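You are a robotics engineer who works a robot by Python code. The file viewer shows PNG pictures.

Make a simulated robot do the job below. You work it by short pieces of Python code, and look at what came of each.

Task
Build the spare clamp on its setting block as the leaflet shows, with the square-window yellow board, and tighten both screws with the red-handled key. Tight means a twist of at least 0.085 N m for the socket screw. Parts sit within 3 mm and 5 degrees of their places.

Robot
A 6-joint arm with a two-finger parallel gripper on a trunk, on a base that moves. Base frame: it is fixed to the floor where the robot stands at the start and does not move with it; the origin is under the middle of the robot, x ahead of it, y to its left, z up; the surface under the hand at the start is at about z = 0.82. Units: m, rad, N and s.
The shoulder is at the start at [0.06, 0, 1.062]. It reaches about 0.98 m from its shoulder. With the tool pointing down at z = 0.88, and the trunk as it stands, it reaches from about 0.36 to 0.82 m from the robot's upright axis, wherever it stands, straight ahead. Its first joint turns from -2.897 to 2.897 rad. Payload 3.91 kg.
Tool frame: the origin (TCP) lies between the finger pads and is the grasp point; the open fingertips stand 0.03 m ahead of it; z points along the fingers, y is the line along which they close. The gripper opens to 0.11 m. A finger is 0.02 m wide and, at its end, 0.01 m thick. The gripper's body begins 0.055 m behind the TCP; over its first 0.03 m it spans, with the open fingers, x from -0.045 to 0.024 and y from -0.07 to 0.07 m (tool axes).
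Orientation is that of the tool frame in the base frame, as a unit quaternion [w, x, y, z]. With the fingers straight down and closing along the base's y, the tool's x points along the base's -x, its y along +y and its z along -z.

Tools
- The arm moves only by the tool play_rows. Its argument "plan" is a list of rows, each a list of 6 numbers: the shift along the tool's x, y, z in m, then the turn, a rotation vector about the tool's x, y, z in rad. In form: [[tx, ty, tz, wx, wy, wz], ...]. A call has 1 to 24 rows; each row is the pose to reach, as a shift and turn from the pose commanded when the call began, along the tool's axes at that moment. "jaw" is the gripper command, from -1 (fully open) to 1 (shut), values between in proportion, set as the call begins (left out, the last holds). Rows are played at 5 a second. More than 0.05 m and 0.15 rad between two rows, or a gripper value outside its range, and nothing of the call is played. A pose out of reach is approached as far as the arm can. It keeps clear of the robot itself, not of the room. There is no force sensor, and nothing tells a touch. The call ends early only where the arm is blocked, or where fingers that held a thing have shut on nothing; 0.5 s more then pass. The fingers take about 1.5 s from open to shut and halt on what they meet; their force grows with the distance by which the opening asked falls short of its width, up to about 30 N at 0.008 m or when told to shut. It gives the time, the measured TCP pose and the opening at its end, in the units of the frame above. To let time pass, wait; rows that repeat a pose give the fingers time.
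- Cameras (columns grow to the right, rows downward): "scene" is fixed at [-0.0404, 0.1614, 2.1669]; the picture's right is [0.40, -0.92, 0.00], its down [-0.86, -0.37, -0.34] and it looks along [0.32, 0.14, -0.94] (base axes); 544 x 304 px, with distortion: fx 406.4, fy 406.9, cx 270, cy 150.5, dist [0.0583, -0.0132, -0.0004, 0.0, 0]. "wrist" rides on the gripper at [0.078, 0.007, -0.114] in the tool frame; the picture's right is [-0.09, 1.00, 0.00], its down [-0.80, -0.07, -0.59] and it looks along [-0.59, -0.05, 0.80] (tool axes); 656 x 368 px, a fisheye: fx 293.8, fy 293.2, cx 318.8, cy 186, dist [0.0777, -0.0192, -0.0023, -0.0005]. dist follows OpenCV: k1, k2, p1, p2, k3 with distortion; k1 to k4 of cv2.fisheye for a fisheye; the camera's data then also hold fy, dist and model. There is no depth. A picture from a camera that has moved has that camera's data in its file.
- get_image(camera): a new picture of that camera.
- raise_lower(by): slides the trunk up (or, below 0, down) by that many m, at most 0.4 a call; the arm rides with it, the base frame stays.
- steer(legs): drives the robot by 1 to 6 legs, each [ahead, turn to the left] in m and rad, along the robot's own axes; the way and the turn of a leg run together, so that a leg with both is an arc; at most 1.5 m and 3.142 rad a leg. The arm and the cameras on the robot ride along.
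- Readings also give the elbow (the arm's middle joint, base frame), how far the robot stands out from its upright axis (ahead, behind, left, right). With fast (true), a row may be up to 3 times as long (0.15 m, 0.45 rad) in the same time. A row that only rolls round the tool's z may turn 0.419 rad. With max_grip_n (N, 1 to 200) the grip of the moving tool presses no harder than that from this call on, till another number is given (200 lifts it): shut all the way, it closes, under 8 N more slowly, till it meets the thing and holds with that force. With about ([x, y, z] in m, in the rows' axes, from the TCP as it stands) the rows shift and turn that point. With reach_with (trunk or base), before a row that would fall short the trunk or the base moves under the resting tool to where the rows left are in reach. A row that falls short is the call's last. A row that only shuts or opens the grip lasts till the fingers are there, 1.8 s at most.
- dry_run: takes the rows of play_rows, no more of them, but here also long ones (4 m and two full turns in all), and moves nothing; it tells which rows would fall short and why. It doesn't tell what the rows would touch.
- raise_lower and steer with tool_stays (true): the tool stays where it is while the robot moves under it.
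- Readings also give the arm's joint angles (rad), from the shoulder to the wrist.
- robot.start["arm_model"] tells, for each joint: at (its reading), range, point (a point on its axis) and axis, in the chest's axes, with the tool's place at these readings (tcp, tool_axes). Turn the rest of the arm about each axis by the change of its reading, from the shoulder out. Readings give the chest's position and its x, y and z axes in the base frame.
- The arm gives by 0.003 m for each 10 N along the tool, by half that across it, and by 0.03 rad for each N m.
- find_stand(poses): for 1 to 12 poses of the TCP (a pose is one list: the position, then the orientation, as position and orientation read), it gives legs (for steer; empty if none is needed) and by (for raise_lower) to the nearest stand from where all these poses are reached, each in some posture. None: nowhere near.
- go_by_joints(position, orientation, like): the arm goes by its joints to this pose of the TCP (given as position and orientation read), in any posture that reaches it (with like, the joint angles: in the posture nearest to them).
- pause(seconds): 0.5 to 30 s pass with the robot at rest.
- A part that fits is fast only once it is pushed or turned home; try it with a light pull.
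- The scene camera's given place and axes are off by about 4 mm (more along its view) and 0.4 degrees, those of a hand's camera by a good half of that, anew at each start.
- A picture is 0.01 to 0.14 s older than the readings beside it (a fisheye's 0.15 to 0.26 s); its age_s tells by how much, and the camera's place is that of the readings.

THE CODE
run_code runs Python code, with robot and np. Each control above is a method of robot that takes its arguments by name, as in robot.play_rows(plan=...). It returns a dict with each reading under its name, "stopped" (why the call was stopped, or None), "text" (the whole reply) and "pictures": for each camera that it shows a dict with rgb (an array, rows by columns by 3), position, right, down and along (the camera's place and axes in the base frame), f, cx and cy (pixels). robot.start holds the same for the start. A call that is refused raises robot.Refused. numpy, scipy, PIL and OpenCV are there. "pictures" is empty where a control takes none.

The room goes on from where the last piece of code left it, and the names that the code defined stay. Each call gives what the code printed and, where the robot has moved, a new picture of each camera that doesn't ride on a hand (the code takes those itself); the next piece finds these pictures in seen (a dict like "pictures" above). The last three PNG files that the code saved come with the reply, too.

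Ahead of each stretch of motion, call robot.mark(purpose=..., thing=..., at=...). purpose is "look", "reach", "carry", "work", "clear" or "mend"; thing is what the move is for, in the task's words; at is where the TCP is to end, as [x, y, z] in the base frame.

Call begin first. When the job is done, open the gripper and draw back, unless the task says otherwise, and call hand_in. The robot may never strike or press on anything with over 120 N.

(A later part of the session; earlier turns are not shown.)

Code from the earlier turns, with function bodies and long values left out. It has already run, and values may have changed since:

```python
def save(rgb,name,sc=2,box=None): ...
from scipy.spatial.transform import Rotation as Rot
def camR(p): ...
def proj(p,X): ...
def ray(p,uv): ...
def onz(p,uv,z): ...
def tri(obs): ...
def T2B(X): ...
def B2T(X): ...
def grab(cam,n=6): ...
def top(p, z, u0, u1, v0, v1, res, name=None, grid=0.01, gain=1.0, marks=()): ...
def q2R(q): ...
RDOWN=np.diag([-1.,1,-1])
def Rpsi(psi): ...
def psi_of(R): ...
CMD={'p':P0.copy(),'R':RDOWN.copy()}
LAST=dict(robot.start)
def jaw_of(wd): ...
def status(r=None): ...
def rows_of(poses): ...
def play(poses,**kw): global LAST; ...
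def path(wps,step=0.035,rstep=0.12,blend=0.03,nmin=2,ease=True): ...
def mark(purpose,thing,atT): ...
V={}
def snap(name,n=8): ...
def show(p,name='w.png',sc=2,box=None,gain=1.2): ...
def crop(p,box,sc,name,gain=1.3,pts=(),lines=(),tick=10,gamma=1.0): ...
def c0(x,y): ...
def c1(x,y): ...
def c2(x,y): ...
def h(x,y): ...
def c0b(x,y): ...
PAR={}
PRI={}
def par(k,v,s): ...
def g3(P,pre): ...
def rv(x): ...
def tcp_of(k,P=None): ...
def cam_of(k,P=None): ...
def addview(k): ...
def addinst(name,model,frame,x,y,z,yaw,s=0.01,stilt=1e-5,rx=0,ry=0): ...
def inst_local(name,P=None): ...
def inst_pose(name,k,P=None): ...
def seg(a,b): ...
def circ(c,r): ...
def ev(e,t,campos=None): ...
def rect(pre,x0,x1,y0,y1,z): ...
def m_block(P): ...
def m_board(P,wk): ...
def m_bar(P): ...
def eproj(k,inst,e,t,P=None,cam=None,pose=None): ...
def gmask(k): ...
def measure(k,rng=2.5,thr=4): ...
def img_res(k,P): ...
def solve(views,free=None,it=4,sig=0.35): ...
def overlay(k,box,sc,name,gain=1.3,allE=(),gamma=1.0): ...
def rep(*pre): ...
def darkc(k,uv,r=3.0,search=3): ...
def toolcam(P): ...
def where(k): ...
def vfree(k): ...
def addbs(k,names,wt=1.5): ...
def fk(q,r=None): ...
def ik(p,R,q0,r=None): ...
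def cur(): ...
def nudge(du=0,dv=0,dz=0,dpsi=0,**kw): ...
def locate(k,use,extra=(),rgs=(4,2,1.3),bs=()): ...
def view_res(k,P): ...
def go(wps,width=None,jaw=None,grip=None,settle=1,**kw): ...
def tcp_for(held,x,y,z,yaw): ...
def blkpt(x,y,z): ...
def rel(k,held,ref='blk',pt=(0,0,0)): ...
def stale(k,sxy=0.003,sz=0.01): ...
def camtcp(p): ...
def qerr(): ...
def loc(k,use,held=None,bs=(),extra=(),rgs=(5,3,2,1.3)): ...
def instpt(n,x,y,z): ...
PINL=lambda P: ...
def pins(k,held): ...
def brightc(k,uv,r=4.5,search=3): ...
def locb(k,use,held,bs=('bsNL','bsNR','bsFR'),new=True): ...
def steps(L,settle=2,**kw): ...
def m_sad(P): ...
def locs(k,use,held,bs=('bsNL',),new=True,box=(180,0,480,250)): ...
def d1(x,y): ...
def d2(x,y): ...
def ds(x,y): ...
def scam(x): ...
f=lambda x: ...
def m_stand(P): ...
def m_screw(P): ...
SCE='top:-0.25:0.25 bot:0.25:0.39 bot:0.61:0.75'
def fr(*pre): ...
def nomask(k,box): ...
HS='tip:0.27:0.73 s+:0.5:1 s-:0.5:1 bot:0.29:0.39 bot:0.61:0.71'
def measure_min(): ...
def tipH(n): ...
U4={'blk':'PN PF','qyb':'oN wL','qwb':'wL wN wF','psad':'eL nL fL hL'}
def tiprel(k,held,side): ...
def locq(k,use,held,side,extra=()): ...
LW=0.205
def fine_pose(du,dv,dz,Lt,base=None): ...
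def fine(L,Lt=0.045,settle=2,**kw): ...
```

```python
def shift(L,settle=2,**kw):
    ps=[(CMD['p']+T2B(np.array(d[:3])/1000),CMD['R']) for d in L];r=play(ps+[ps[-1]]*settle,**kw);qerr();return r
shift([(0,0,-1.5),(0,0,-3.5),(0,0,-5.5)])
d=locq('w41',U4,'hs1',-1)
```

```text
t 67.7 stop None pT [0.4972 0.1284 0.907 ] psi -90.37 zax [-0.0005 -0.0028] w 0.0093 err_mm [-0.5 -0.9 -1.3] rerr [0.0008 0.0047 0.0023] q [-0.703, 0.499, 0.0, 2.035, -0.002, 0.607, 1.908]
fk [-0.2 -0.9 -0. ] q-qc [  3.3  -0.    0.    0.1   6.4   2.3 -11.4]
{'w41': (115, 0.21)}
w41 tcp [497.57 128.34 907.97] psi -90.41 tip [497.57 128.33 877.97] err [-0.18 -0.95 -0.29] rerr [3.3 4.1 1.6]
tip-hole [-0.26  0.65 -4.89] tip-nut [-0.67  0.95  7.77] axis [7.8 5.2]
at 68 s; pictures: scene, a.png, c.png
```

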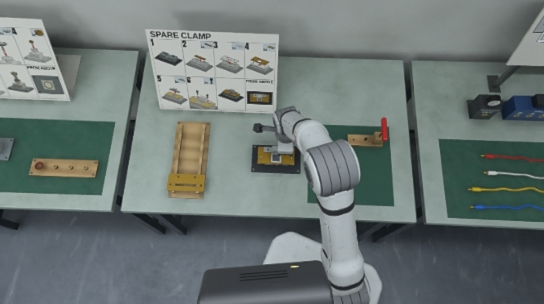

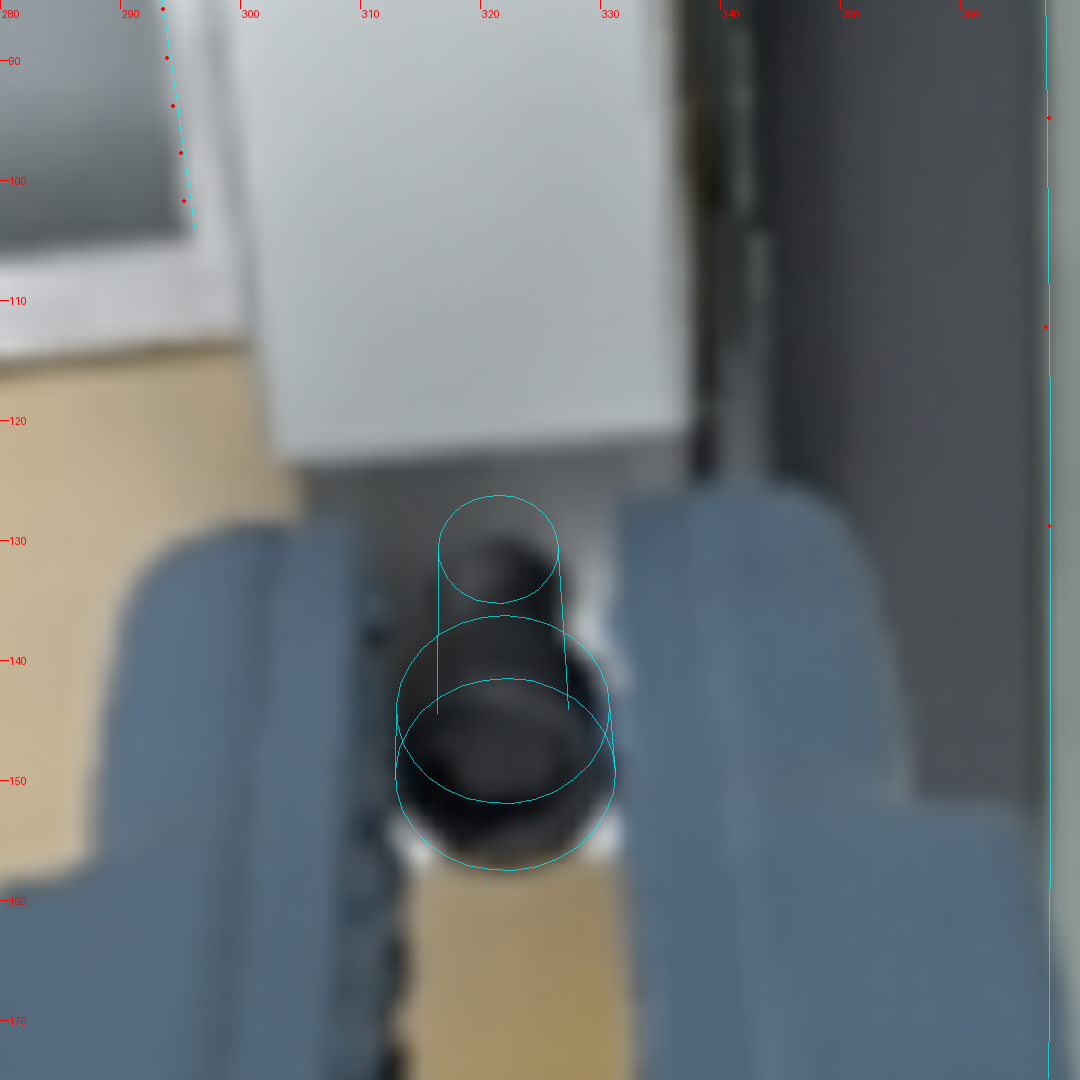

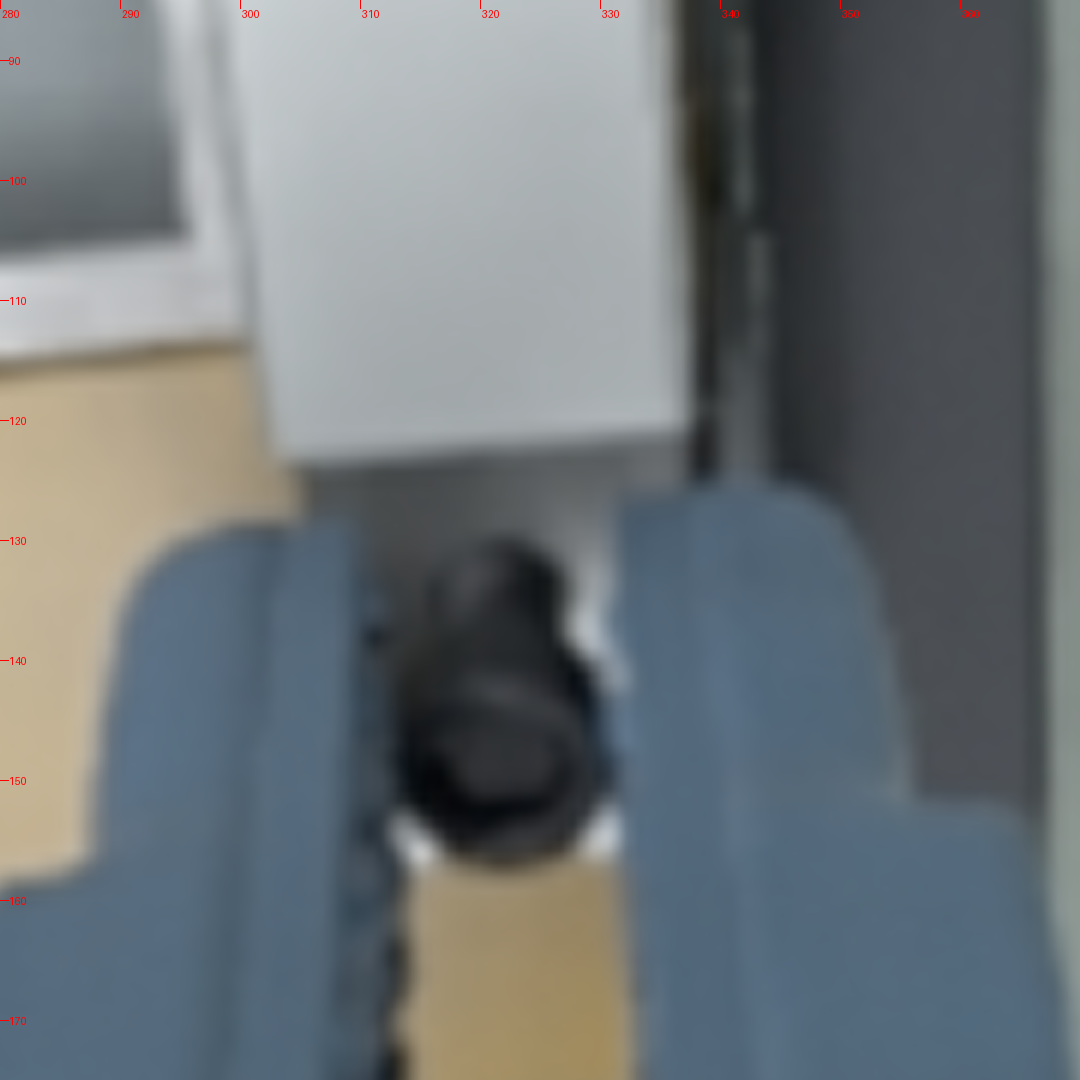

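```python
shift([(0.4,-0.55,-1.0),(0.4,-0.55,-2.5),(0.4,-0.55,-4.5),(0.4,-0.55,-6.5)])
d=locq('w42',U4,'hs1',-1)
```

```text
t 69.0 stop None pT [0.4974 0.128  0.8995] psi -90.37 zax [0. 0.] w 0.0093 err_mm [-0.7 -0.7 -2.3] rerr [0.0036 0.0042 0.0023] q [-0.7, 0.513, 0.0, 2.037, -0.002, 0.59, 1.904]
fk [ 0.2 -1.6 -0.5] q-qc [  5.    1.    0.    0.4   6.5   0.1 -14.3]
{'w42': (117, 0.21)}
w42 tcp [498.14 127.21 900.87] psi -90.45 tip [498.2  127.27 870.87] err [-0.01 -1.53 -0.89] rerr [5.9 2.1 0.9]
tip-hole [  0.4   -0.36 -11.99] tip-nut [-0.01 -0.06  0.67] axis [5.8 2.6]
at 69 s; pictures: scene, a.png, c.png
```

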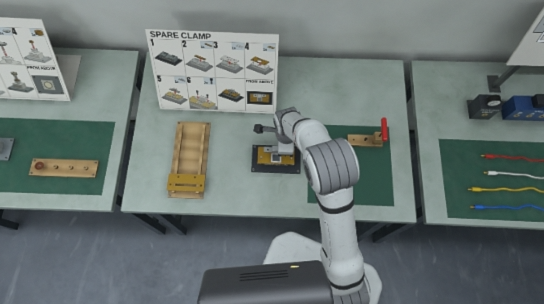

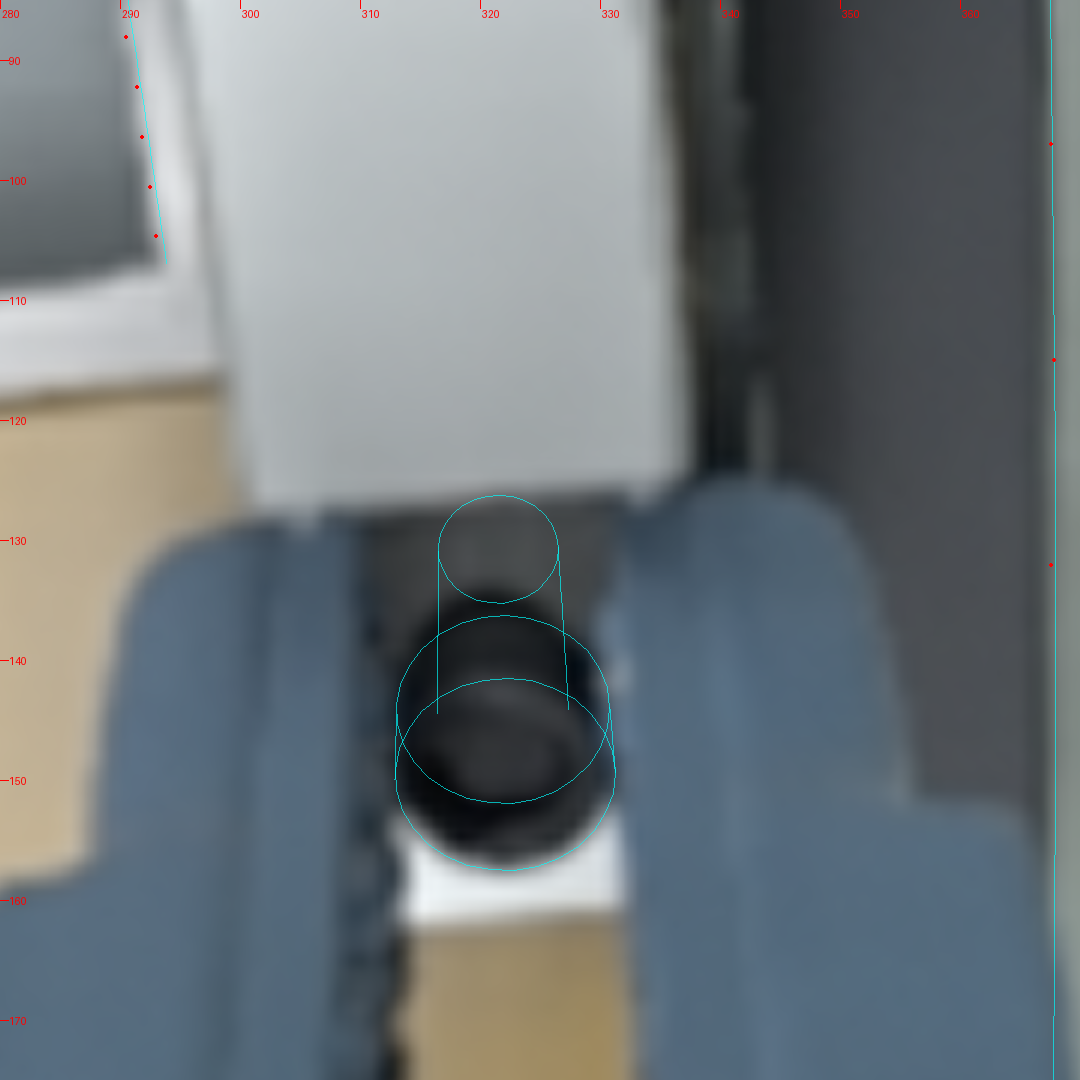

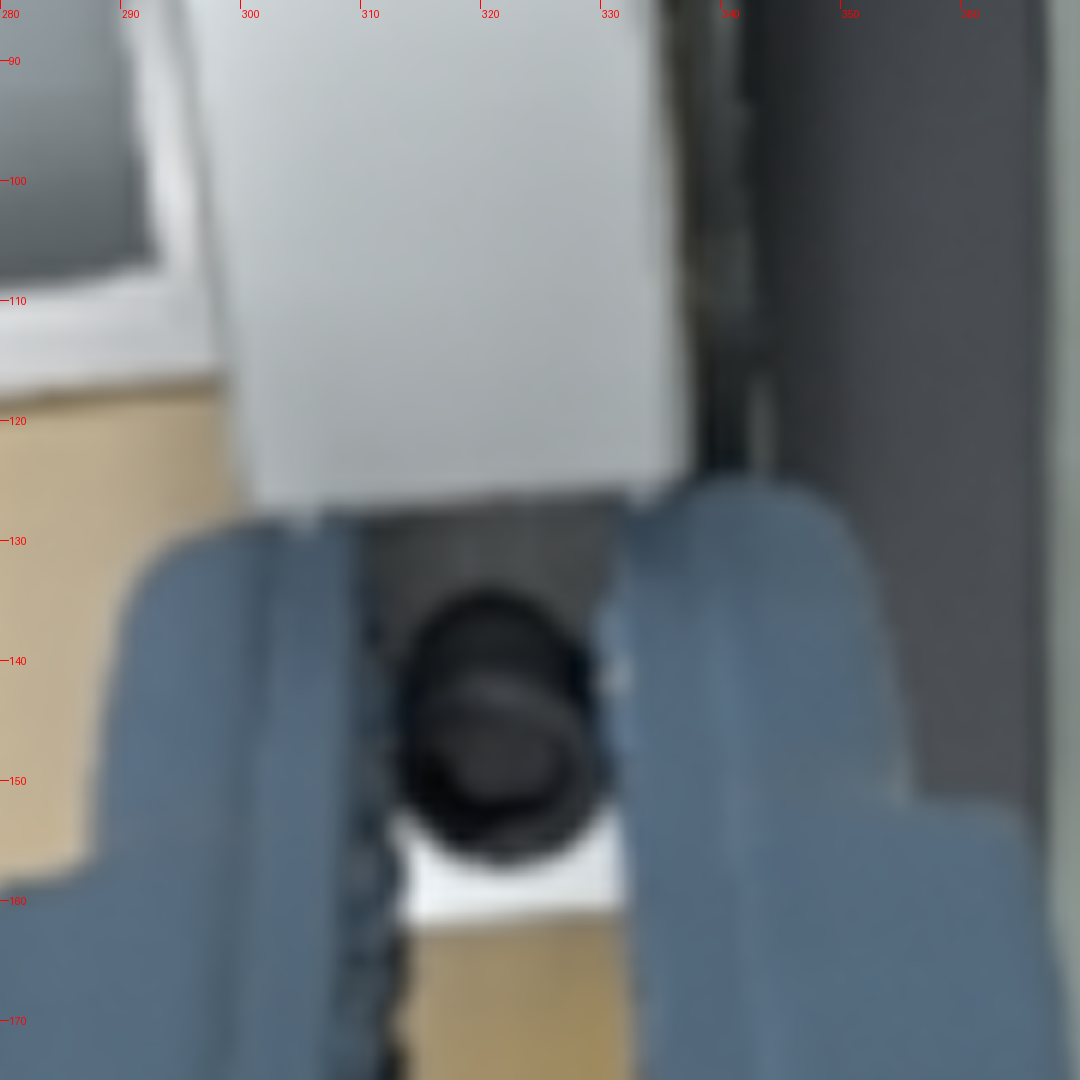

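```python
shift([(0,0,-1.3),(0,0,-2.6)])
d=locq('w43',U4,'hs1',-1)
```

```text
t 69.9 stop None pT [0.4973 0.1281 0.8992] psi -90.37 zax [ 0.0011 -0.0017] w 0.0093 err_mm [-0.8 -0.7  0. ] rerr [0.0019 0.0031 0.0023] q [-0.7, 0.513, 0.0, 2.039, -0.002, 0.586, 1.904]
fk [-0.1 -1.7  1.6] q-qc [  5.1  -4.5   0.    2.1   6.7   1.8 -14.6]
{'w43': (116, 0.2)}
w43 tcp [498.08 127.27 900.32] psi -90.48 tip [498.2  127.3  870.32] err [-0.06 -1.46  1.16] rerr [4.5 0.2 0.4]
tip-hole [  0.43  -0.36 -12.54] tip-nut [ 0.02 -0.06  0.12] axis [3.9 4. ]
at 70 s; pictures: scene, a.png, c.png
```

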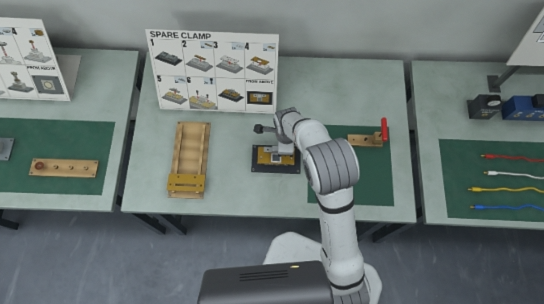

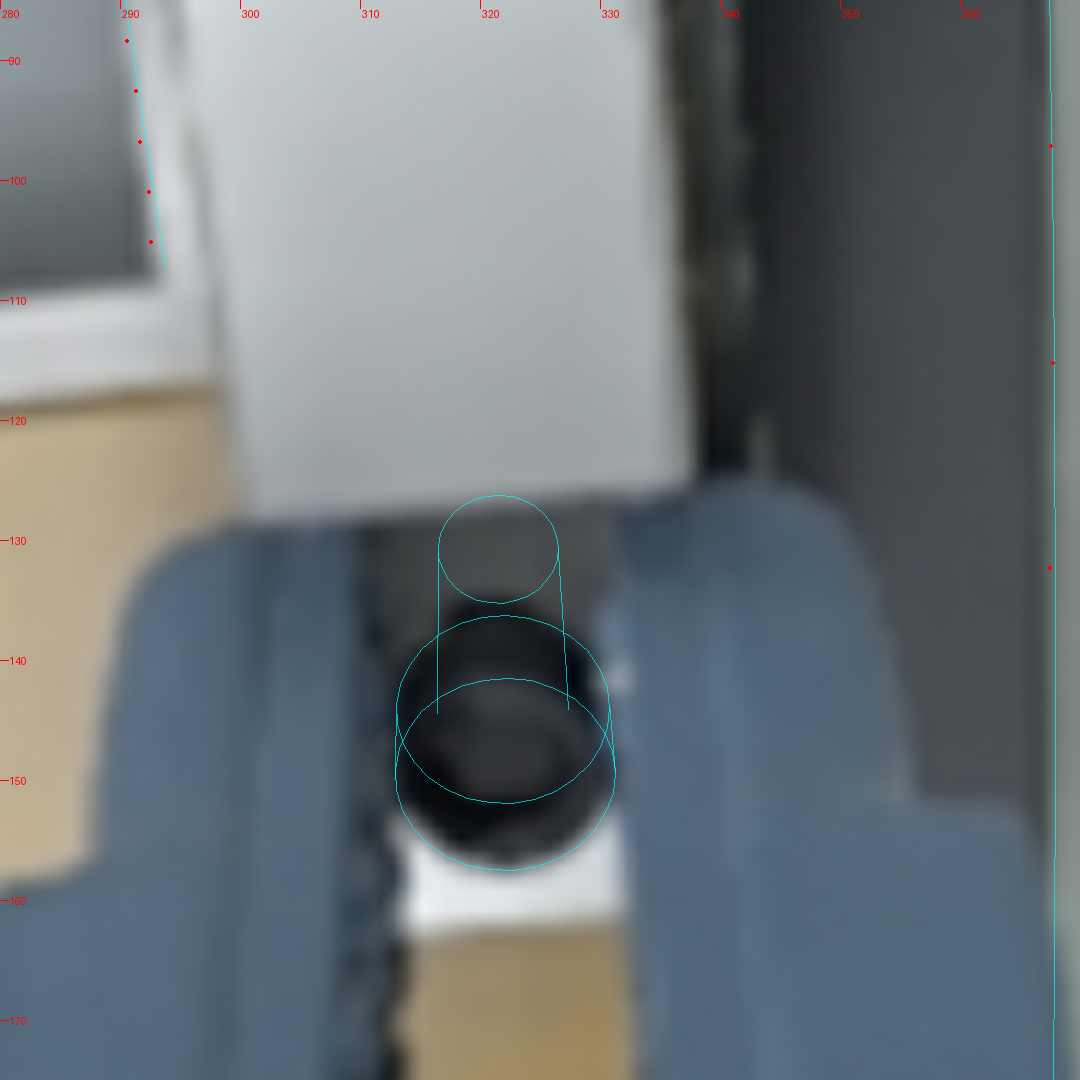

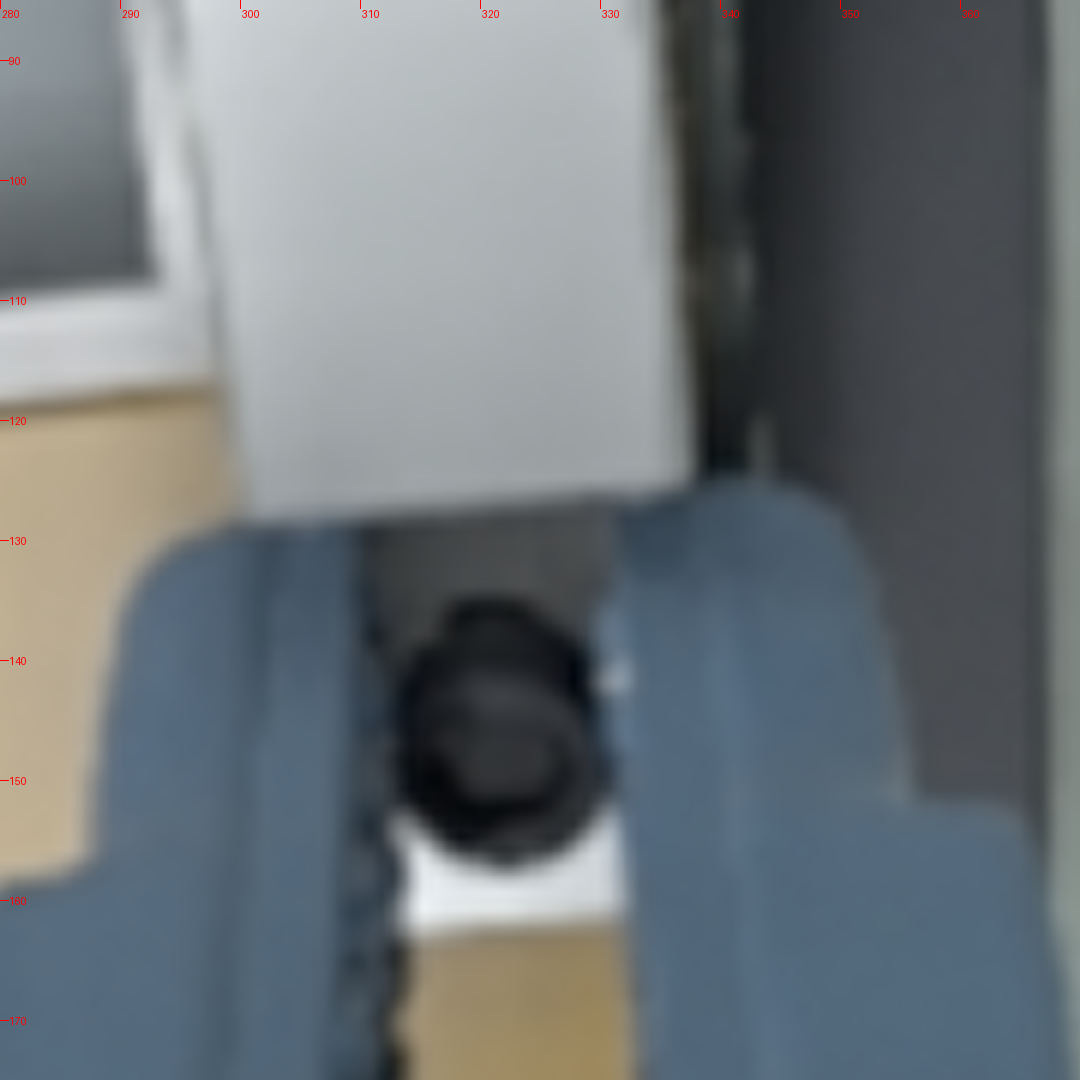

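```python
def Rof(psi,tilt=0): return Rpsi(psi)@rv([0,-np.radians(tilt),0])
def path(wps,step=0.035,rstep=0.12,blend=0.03,nmin=2,ease=True):
    p0=B2T(CMD['p']); s0=CMD['psi']; t0=CMD.get('tilt',0)
    res=Rot.from_matrix(CMD['R']@Rof(s0,t0).T).as_rotvec()
    W=np.array([list(p0)+[s0,t0]]+[(list(x)+[t0])[:5] for x in wps],float)
    pts=[W[0]]
    for i in range(1,len(W)-1):
        a,b,c=W[i-1],W[i],W[i+1]
        la=np.linalg.norm((b-a)[:3]);lc=np.linalg.norm((c-b)[:3])
        fa=min(0.5,blend/max(la,1e-6));fc=min(0.5,blend/max(lc,1e-6))
        A=b+(a-b)*fa;C=b+(c-b)*fc
        for t in np.linspace(0,1,15): pts.append((1-t)**2*A+2*t*(1-t)*b+t*t*C)
    pts.append(W[-1]); pts=np.array(pts)
    d=np.diff(pts,axis=0); L=np.r_[0,np.cumsum(np.maximum(np.linalg.norm(d[:,:3],axis=1)/step,np.linalg.norm(np.radians(d[:,3:]),axis=1)/rstep)+1e-9)]
    n=max(nmin,int(np.ceil(L[-1]+(2 if ease else 0))))
    v=np.ones(n)
    if ease and n>=4: v[0]=v[-1]=0.3; v[1]=v[-2]=0.7
    elif ease and n==3: v[0]=v[-1]=0.5
    s=np.cumsum(v)/v.sum()*L[-1]
    Q=np.stack([np.interp(s,L,pts[:,k]) for k in range(5)],-1)
    return [(T2B(q[:3]),rv(res*(1-si/L[-1]))@Rof(q[3],q[4])) for q,si in zip(Q,s)]
def go(wps,width=None,jaw=None,grip=None,settle=1,**kw):
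    ps=path(wps,**kw); ps=ps+[ps[-1]]*settle; assert len(ps)<=24,len(ps)
    k={}
    if width is not None:k['jaw']=jaw_of(width)
    if jaw is not None:k['jaw']=jaw
    if grip is not None:k['max_grip_n']=grip
    r=play(ps,**k); CMD['psi']=wps[-1][3]
    if len(wps[-1])>4:CMD['tilt']=wps[-1][4]
    return r
c=cur()
mark('clear','first socket screw',c+[0,0,0.04,0])
shift([(0,0,1.5)],settle=0,jaw=jaw_of(0.024))
go([c+[0,0,0.03,0],c+[0.002,-0.01,0.042,0]],settle=1,step=0.025,blend=0.008)
addinst('ps1','screw','T',0.498,0.1277,0.8776,-90,s=0.001);PRI['ps1_yaw']=(PAR['ps1_yaw'],1e-5)
snap('w44');addview('w44');stale('w44')
U5={'blk':'PN PF PR:0:0.15','qyb':'oN wL oR','qwb':'wL wN','psad':'eR nL fL nR:0.4:1 fR:0.4:1 hL','ps1':'top:-0.25:0.25 bot:0.25:0.75'}
locate('w44',U5,rgs=(6,4,3,2))
locate('w44',U5,extra=['psad_x','psad_y','ps1_'],rgs=(2,1.3),bs=['bsNR'])
for n in('psad','ps1'):rel('w44',n)
overlay('w44',(200,0,400,170),6,'a.png',1.1);crop(V['w44'],(290,75,350,135),16,'c.png',1.6,gamma=0.6)
```

```text
t 70.7 stop None pT [0.4974 0.128  0.899 ] psi -90.37 zax [ 0.0011 -0.0017] w 0.0242 err_mm [-0.7 -0.7 -1.7] rerr [0.0019 0.0031 0.0023] q [-0.7, 0.515, 0.0, 2.039, -0.002, 0.586, 1.904]
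fk [-0.4 -1.8 -0.9] q-qc [  4.9   0.7   0.    2.3   6.6  -1.5 -14.2]
t 71.9 stop None pT [0.4997 0.1176 0.9405] psi -90.37 zax [ 0.0028 -0.0005] w 0.0242 err_mm [-0.4 -1.2 -0.7] rerr [-0.0005 -0.0028  0.0023] q [-0.679, 0.435, 0.0, 2.026, 0.0, 0.679, 1.883]
{'w44': (130, 0.24)}
w44 tcp [498.5  118.68 938.33] psi -90.60 tip [498.7  118.76 908.33] err [-1.65 -0.05 -2.83] rerr [ 2.6 -6.7 -1.7]
bsNR [-0.3 -0.3]
{'w44': (131, 0.21)}
w44 tcp [498.63 119.3  938.31] psi -90.41 tip [498.81 119.23 908.31] err [-1.51  0.57 -2.85] rerr [-2.4 -6.   1.6]
psad_x 497.85(0.10)  psad_y 156.73(0.09)  psad_yaw -0.14(0.11)  ps1_x 497.96(0.13)  ps1_y 128.23(0.33)  ps1_z 877.83(0.82)
psad in blk [-0.44  1.09 12.36] yaw 0.42 zaxis [0. 0.]
ps1 in blk [ -0.06 -27.41  22.62] yaw -89.45 zaxis [0. 0.]
at 72 s; pictures: scene, a.png, c.png
```

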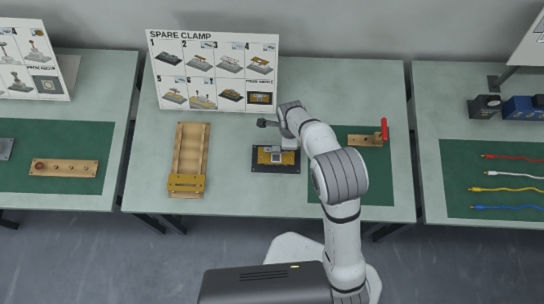

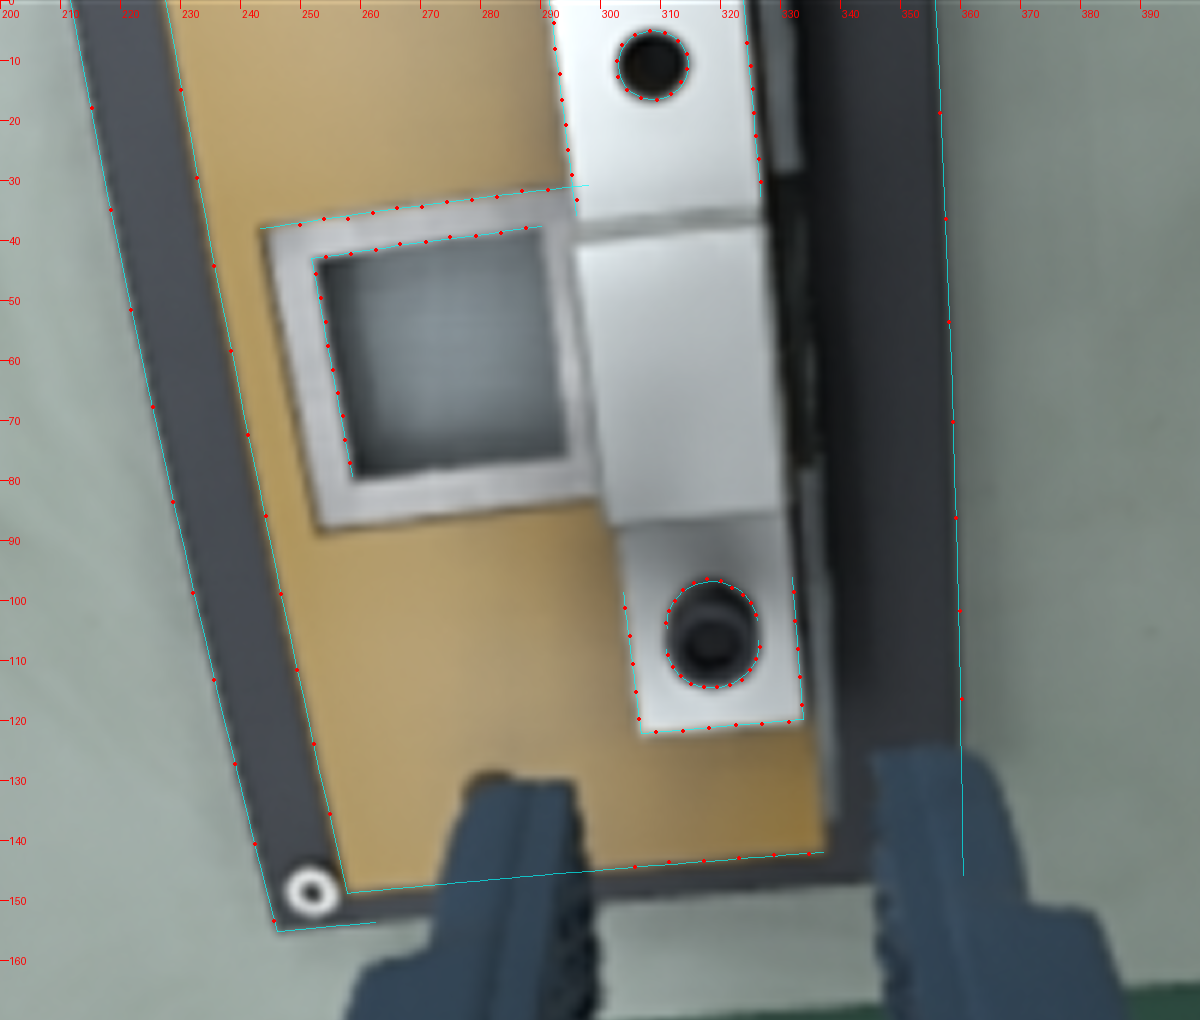

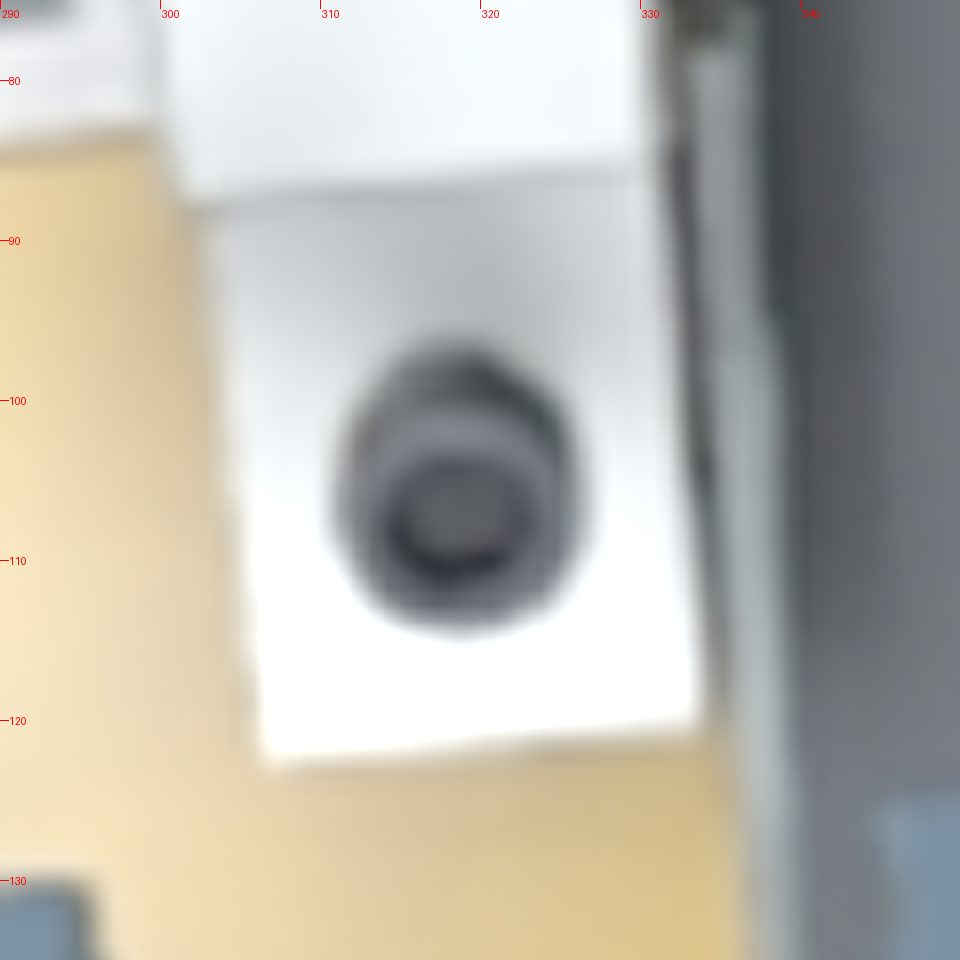

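```python
TL=16
def tcp_from_tip(tip,psi,tilt): return np.r_[np.array(tip)-B2T(0.03*Rof(psi,tilt)[:,2]),psi,tilt]
g=tcp_from_tip([PAR['sc2_x'],PAR['sc2_y'],0.8422],-90.5,TL);print(g)
mark('reach','second socket screw',g)
go([g+[0,0.05,0.066,0,0],g+[0,0.010,0.022,0,0]],settle=3,step=0.033,blend=0.04);qerr()
snap('w45');addview('w45')
UK2={'stand':'oL oN:0.5:1 oF:0.5:1 h1','sc2':SCE}
locate('w45',UK2,rgs=(4,3,2,1.3))
overlay('w45',(260,40,390,200),7,'a.png',1.5,gamma=0.75)
crop(grab('scene'),(320,80,420,170),10,'b.png',1.0)
```

```text
[  0.5561  -0.1475   0.871  -90.5     16.    ]
t 74.8 stop None pT [ 0.5553 -0.1361  0.8934] psi -90.43 zax [-0.0003 -0.2752] w 0.0242 err_mm [-0.8  1.4  0.4] rerr [ 0.0004 -0.0017  0.0017] q [-0.258, 0.602, 0.0, 1.922, -0.475, 0.641, 1.85]
fk [-1.4  0.5  0.6] q-qc [-0.4 -3.9  0.   5.4 -0.4 -2.3  0.5]
{'w45': (78, 0.21)}
w45 tcp [ 554.95 -136.39  893.84] psi -90.35 tip [ 554.92 -144.68  865.01] err [-1.19  1.07  0.8 ] rerr [-0.6 -0.5  2.7]
at 75 s; pictures: scene, a.png, b.png
```

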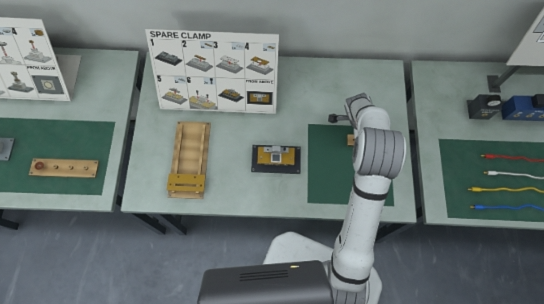

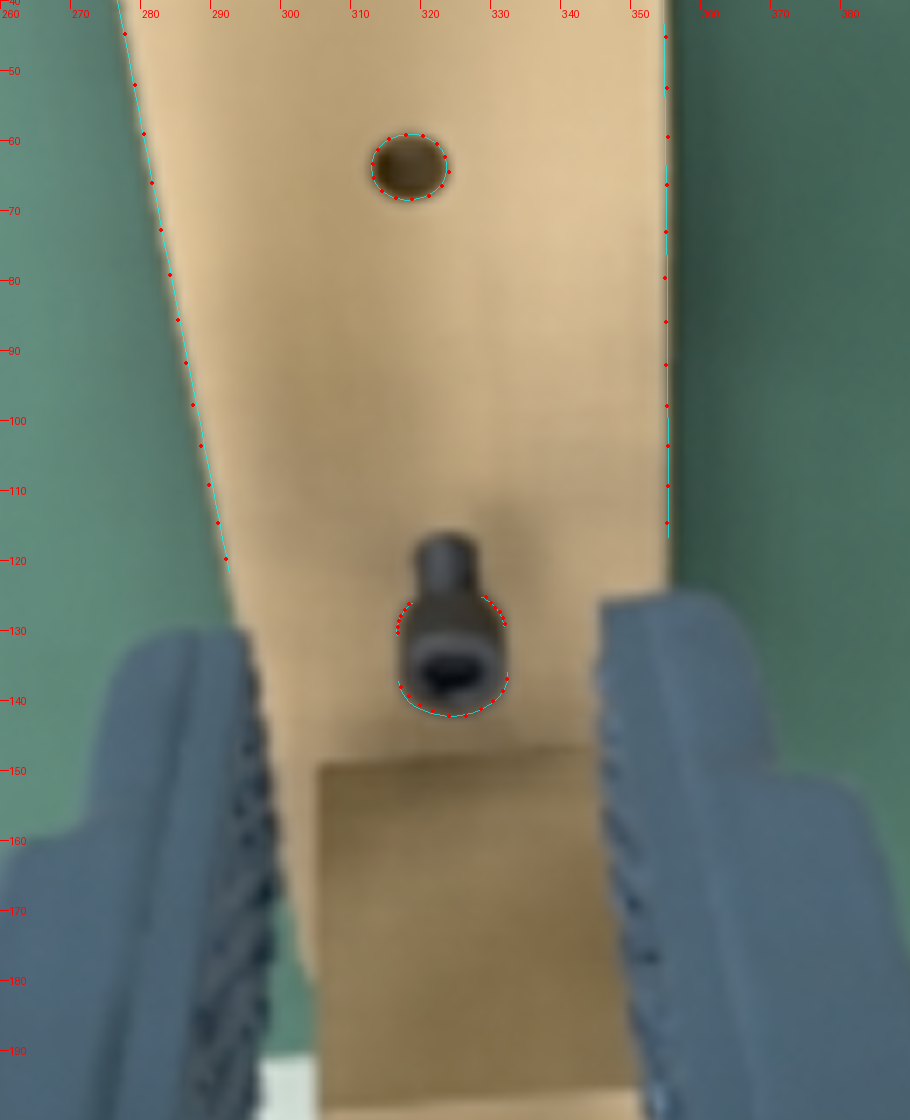

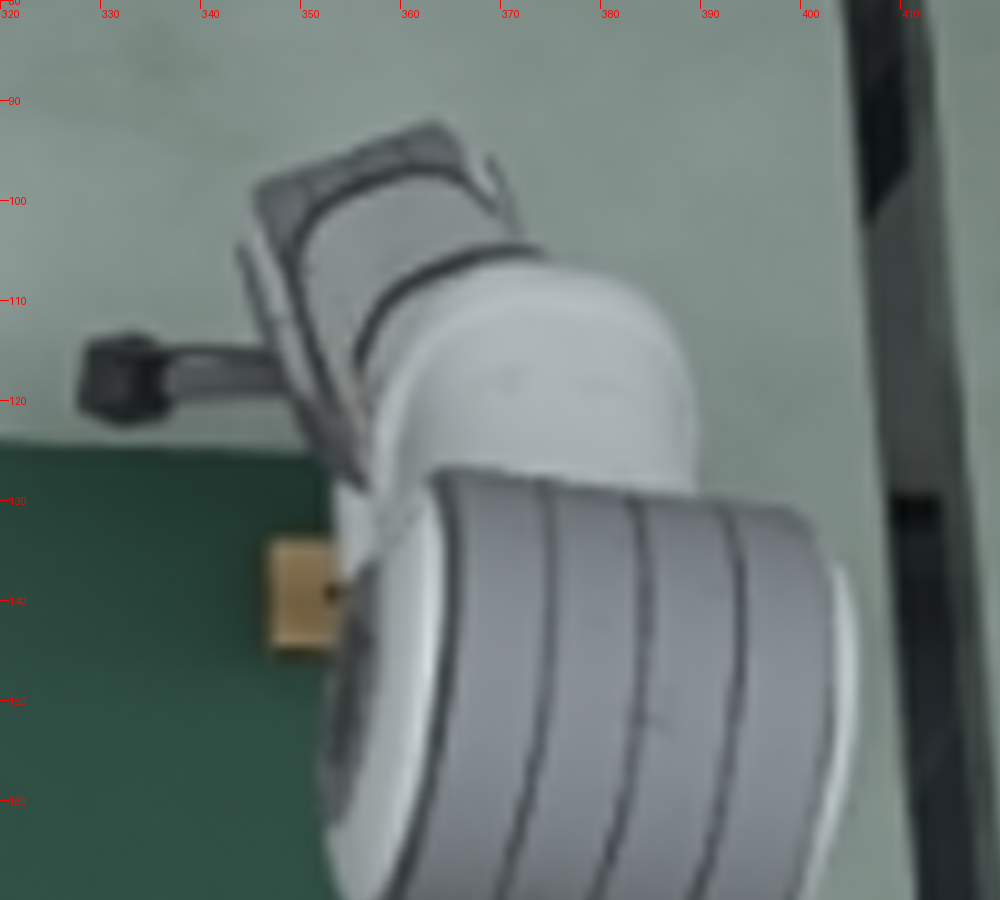

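```python
go([g+[0.0003,0.001,0,0,0]],settle=3,step=0.012);qerr()
snap('w46');addview('w46')
locate('w46',UK2,rgs=(4,3,2,1.3))
overlay('w46',(260,40,390,220),6,'a.png',1.5,gamma=0.75)
```

```text
t 76.3 stop None pT [ 0.5575 -0.1473  0.8725] psi -90.43 zax [-0.0003 -0.2752] w 0.0242 err_mm [ 1.1 -0.8  1.5] rerr [ 0.0004 -0.0017  0.0017] q [-0.237, 0.649, 0.0, 1.916, -0.506, 0.599, 1.866]
fk [-0.4 -1.3  0.4] q-qc [ 2.8 -1.5  0.   1.7 -1.4 -2.2 -2.3]
{'w46': (77, 0.22)}
w46 tcp [ 555.95 -147.09  871.66] psi -90.40 tip [ 555.91 -155.36  842.83] err [-0.49 -0.63  0.63] rerr [-0.2 -0.6  1.9]
at 76 s; pictures: scene, a.png
```

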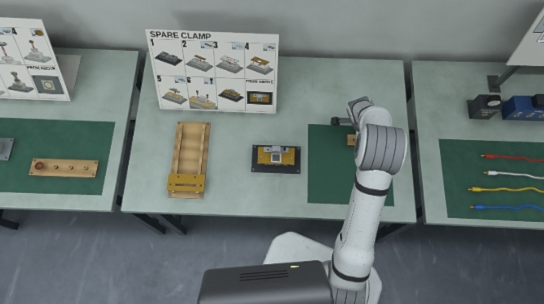

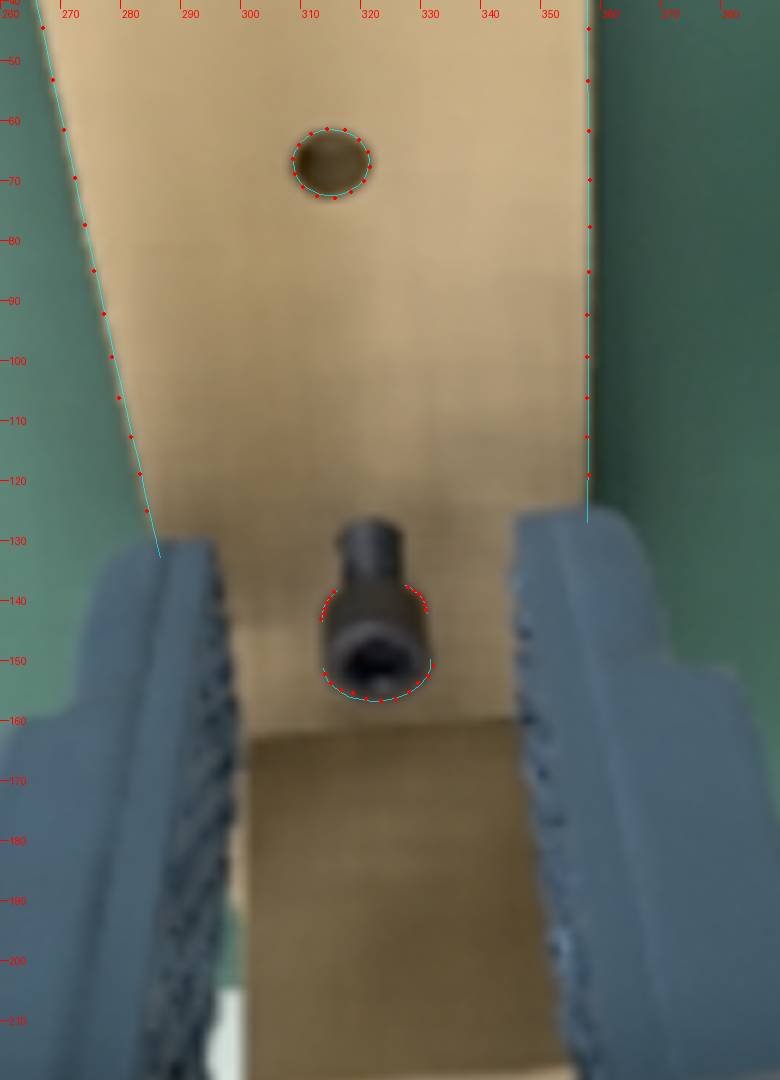

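```python
shift([(0,0,-0.6)],settle=0,jaw=1,max_grip_n=15)
if LAST['gripper_width']>0.0105: shift([(0,0,0)],settle=0,jaw=1)
snap('w47');addview('w47');locate('w47',{'stand':UK2['stand']},rgs=(3,2,1.3))
crop(V['w47'],(280,85,370,175),12,'b.png',1.6,gamma=0.75)
```

```text
t 77.5 stop None pT [ 0.5562 -0.1463  0.871 ] psi -90.43 zax [-0.0003 -0.2752] w 0.0095 err_mm [-0.3  0.1  0.6] rerr [ 0.0004 -0.0017  0.0017] q [-0.237, 0.649, 0.0, 1.918, -0.506, 0.597, 1.868]
fk [-1.  -1.1  0.5] q-qc [ 2.7 -3.   0.   4.  -0.6 -3.3 -1.3]
{'w47': (55, 0.25)}
w47 tcp [ 556.19 -147.23  871.  ] psi -90.33 tip [ 556.16 -155.49  842.16] err [-0.25 -0.76  0.56] rerr [ 0.2 -0.7  3.1]
at 78 s; pictures: scene, b.png
```

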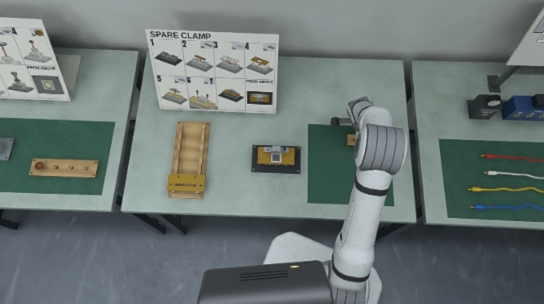

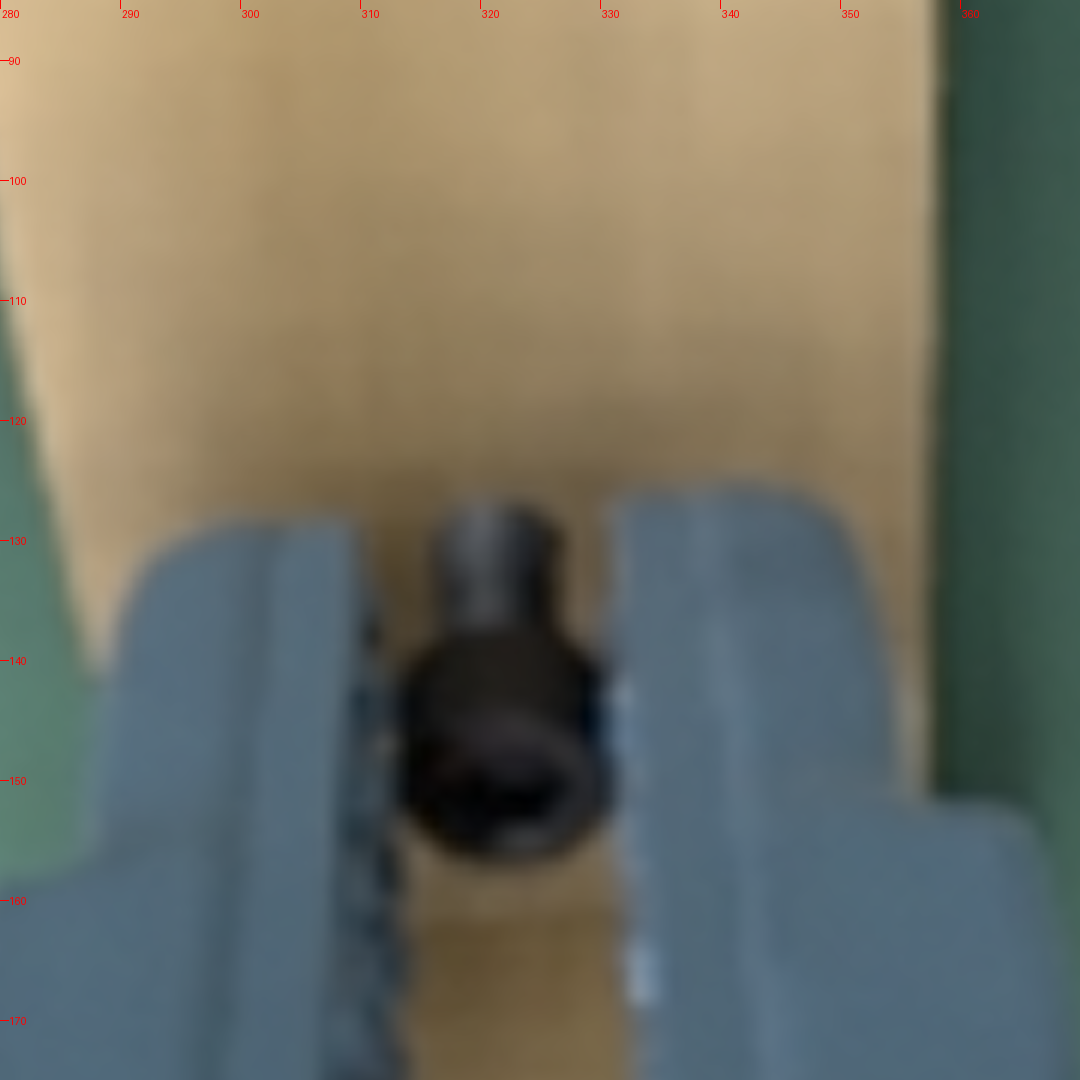

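```python
hL=instpt('psad',0,PAR['scr_y'],0)
mark('carry','second socket screw',hL+[0,0.008,0.033])
t,R=tcp_of('w47');H=R@RDOWN;o=(T2B(g3(PAR,'sc2_'))-t)@H;print(o)
shift([(0,0,3),(0,0,8),(0,0,15),(0,3,26),(0,10,38),(0,16,45)],settle=0)
snap('w48',12);addview('w48');stale('w48')
addinst('hs2','screw','H',*o,0,s=0.001,stilt=0.03,ry=np.radians(TL));PRI['hs2_yaw']=(0,1e-5);PRI['hs2_z']=(o[2],0.0003)
nomask('w48',(312,110,331,160))
locate('w48',{'stand':'oN:0.5:1 oF:0.5:1 oL h1 h2','hs2':HS+' top:-0.2:0.2'},extra=['hs2_'],rgs=(5,3,2,1.3,1.3))
print(tipH('hs2'))
overlay('w48',(280,85,370,175),12,'a.png',1.6,gamma=0.75);show(V['w48'])
```

```text
[ 0.0018 -0.0001 -0.0247]
t 79.2 stop None pT [ 0.5558 -0.1309  0.9171] psi -90.42 zax [-0.0019 -0.2763] w 0.0091 err_mm [-0.6 -0.5  1.7] rerr [-0.0007 -0.0001  0.0015] q [-0.271, 0.56, 0.0, 1.915, -0.447, 0.689, 1.824]
fk [-0.7 -0.2  1.1] q-qc [ 0.5 -3.4  0.   2.4 -0.3  0.4 -4.2]
{'w48': (97, 0.1)}
w48 tcp [ 555.99 -130.72  917.04] psi -90.20 tip [ 555.96 -138.94  888.19] err [-0.45 -0.25  1.6 ] rerr [ 1.8 -0.2  5.3]
hs2_x 1.66(0.18)  hs2_y -0.07(0.09)  hs2_z -24.85(0.28)  hs2_rx -11.92(6.66)  hs2_ry 274.42(9.14)
[-0.0045 -0.0003 -0.0466]
at 79 s; pictures: scene, a.png, w.png
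```

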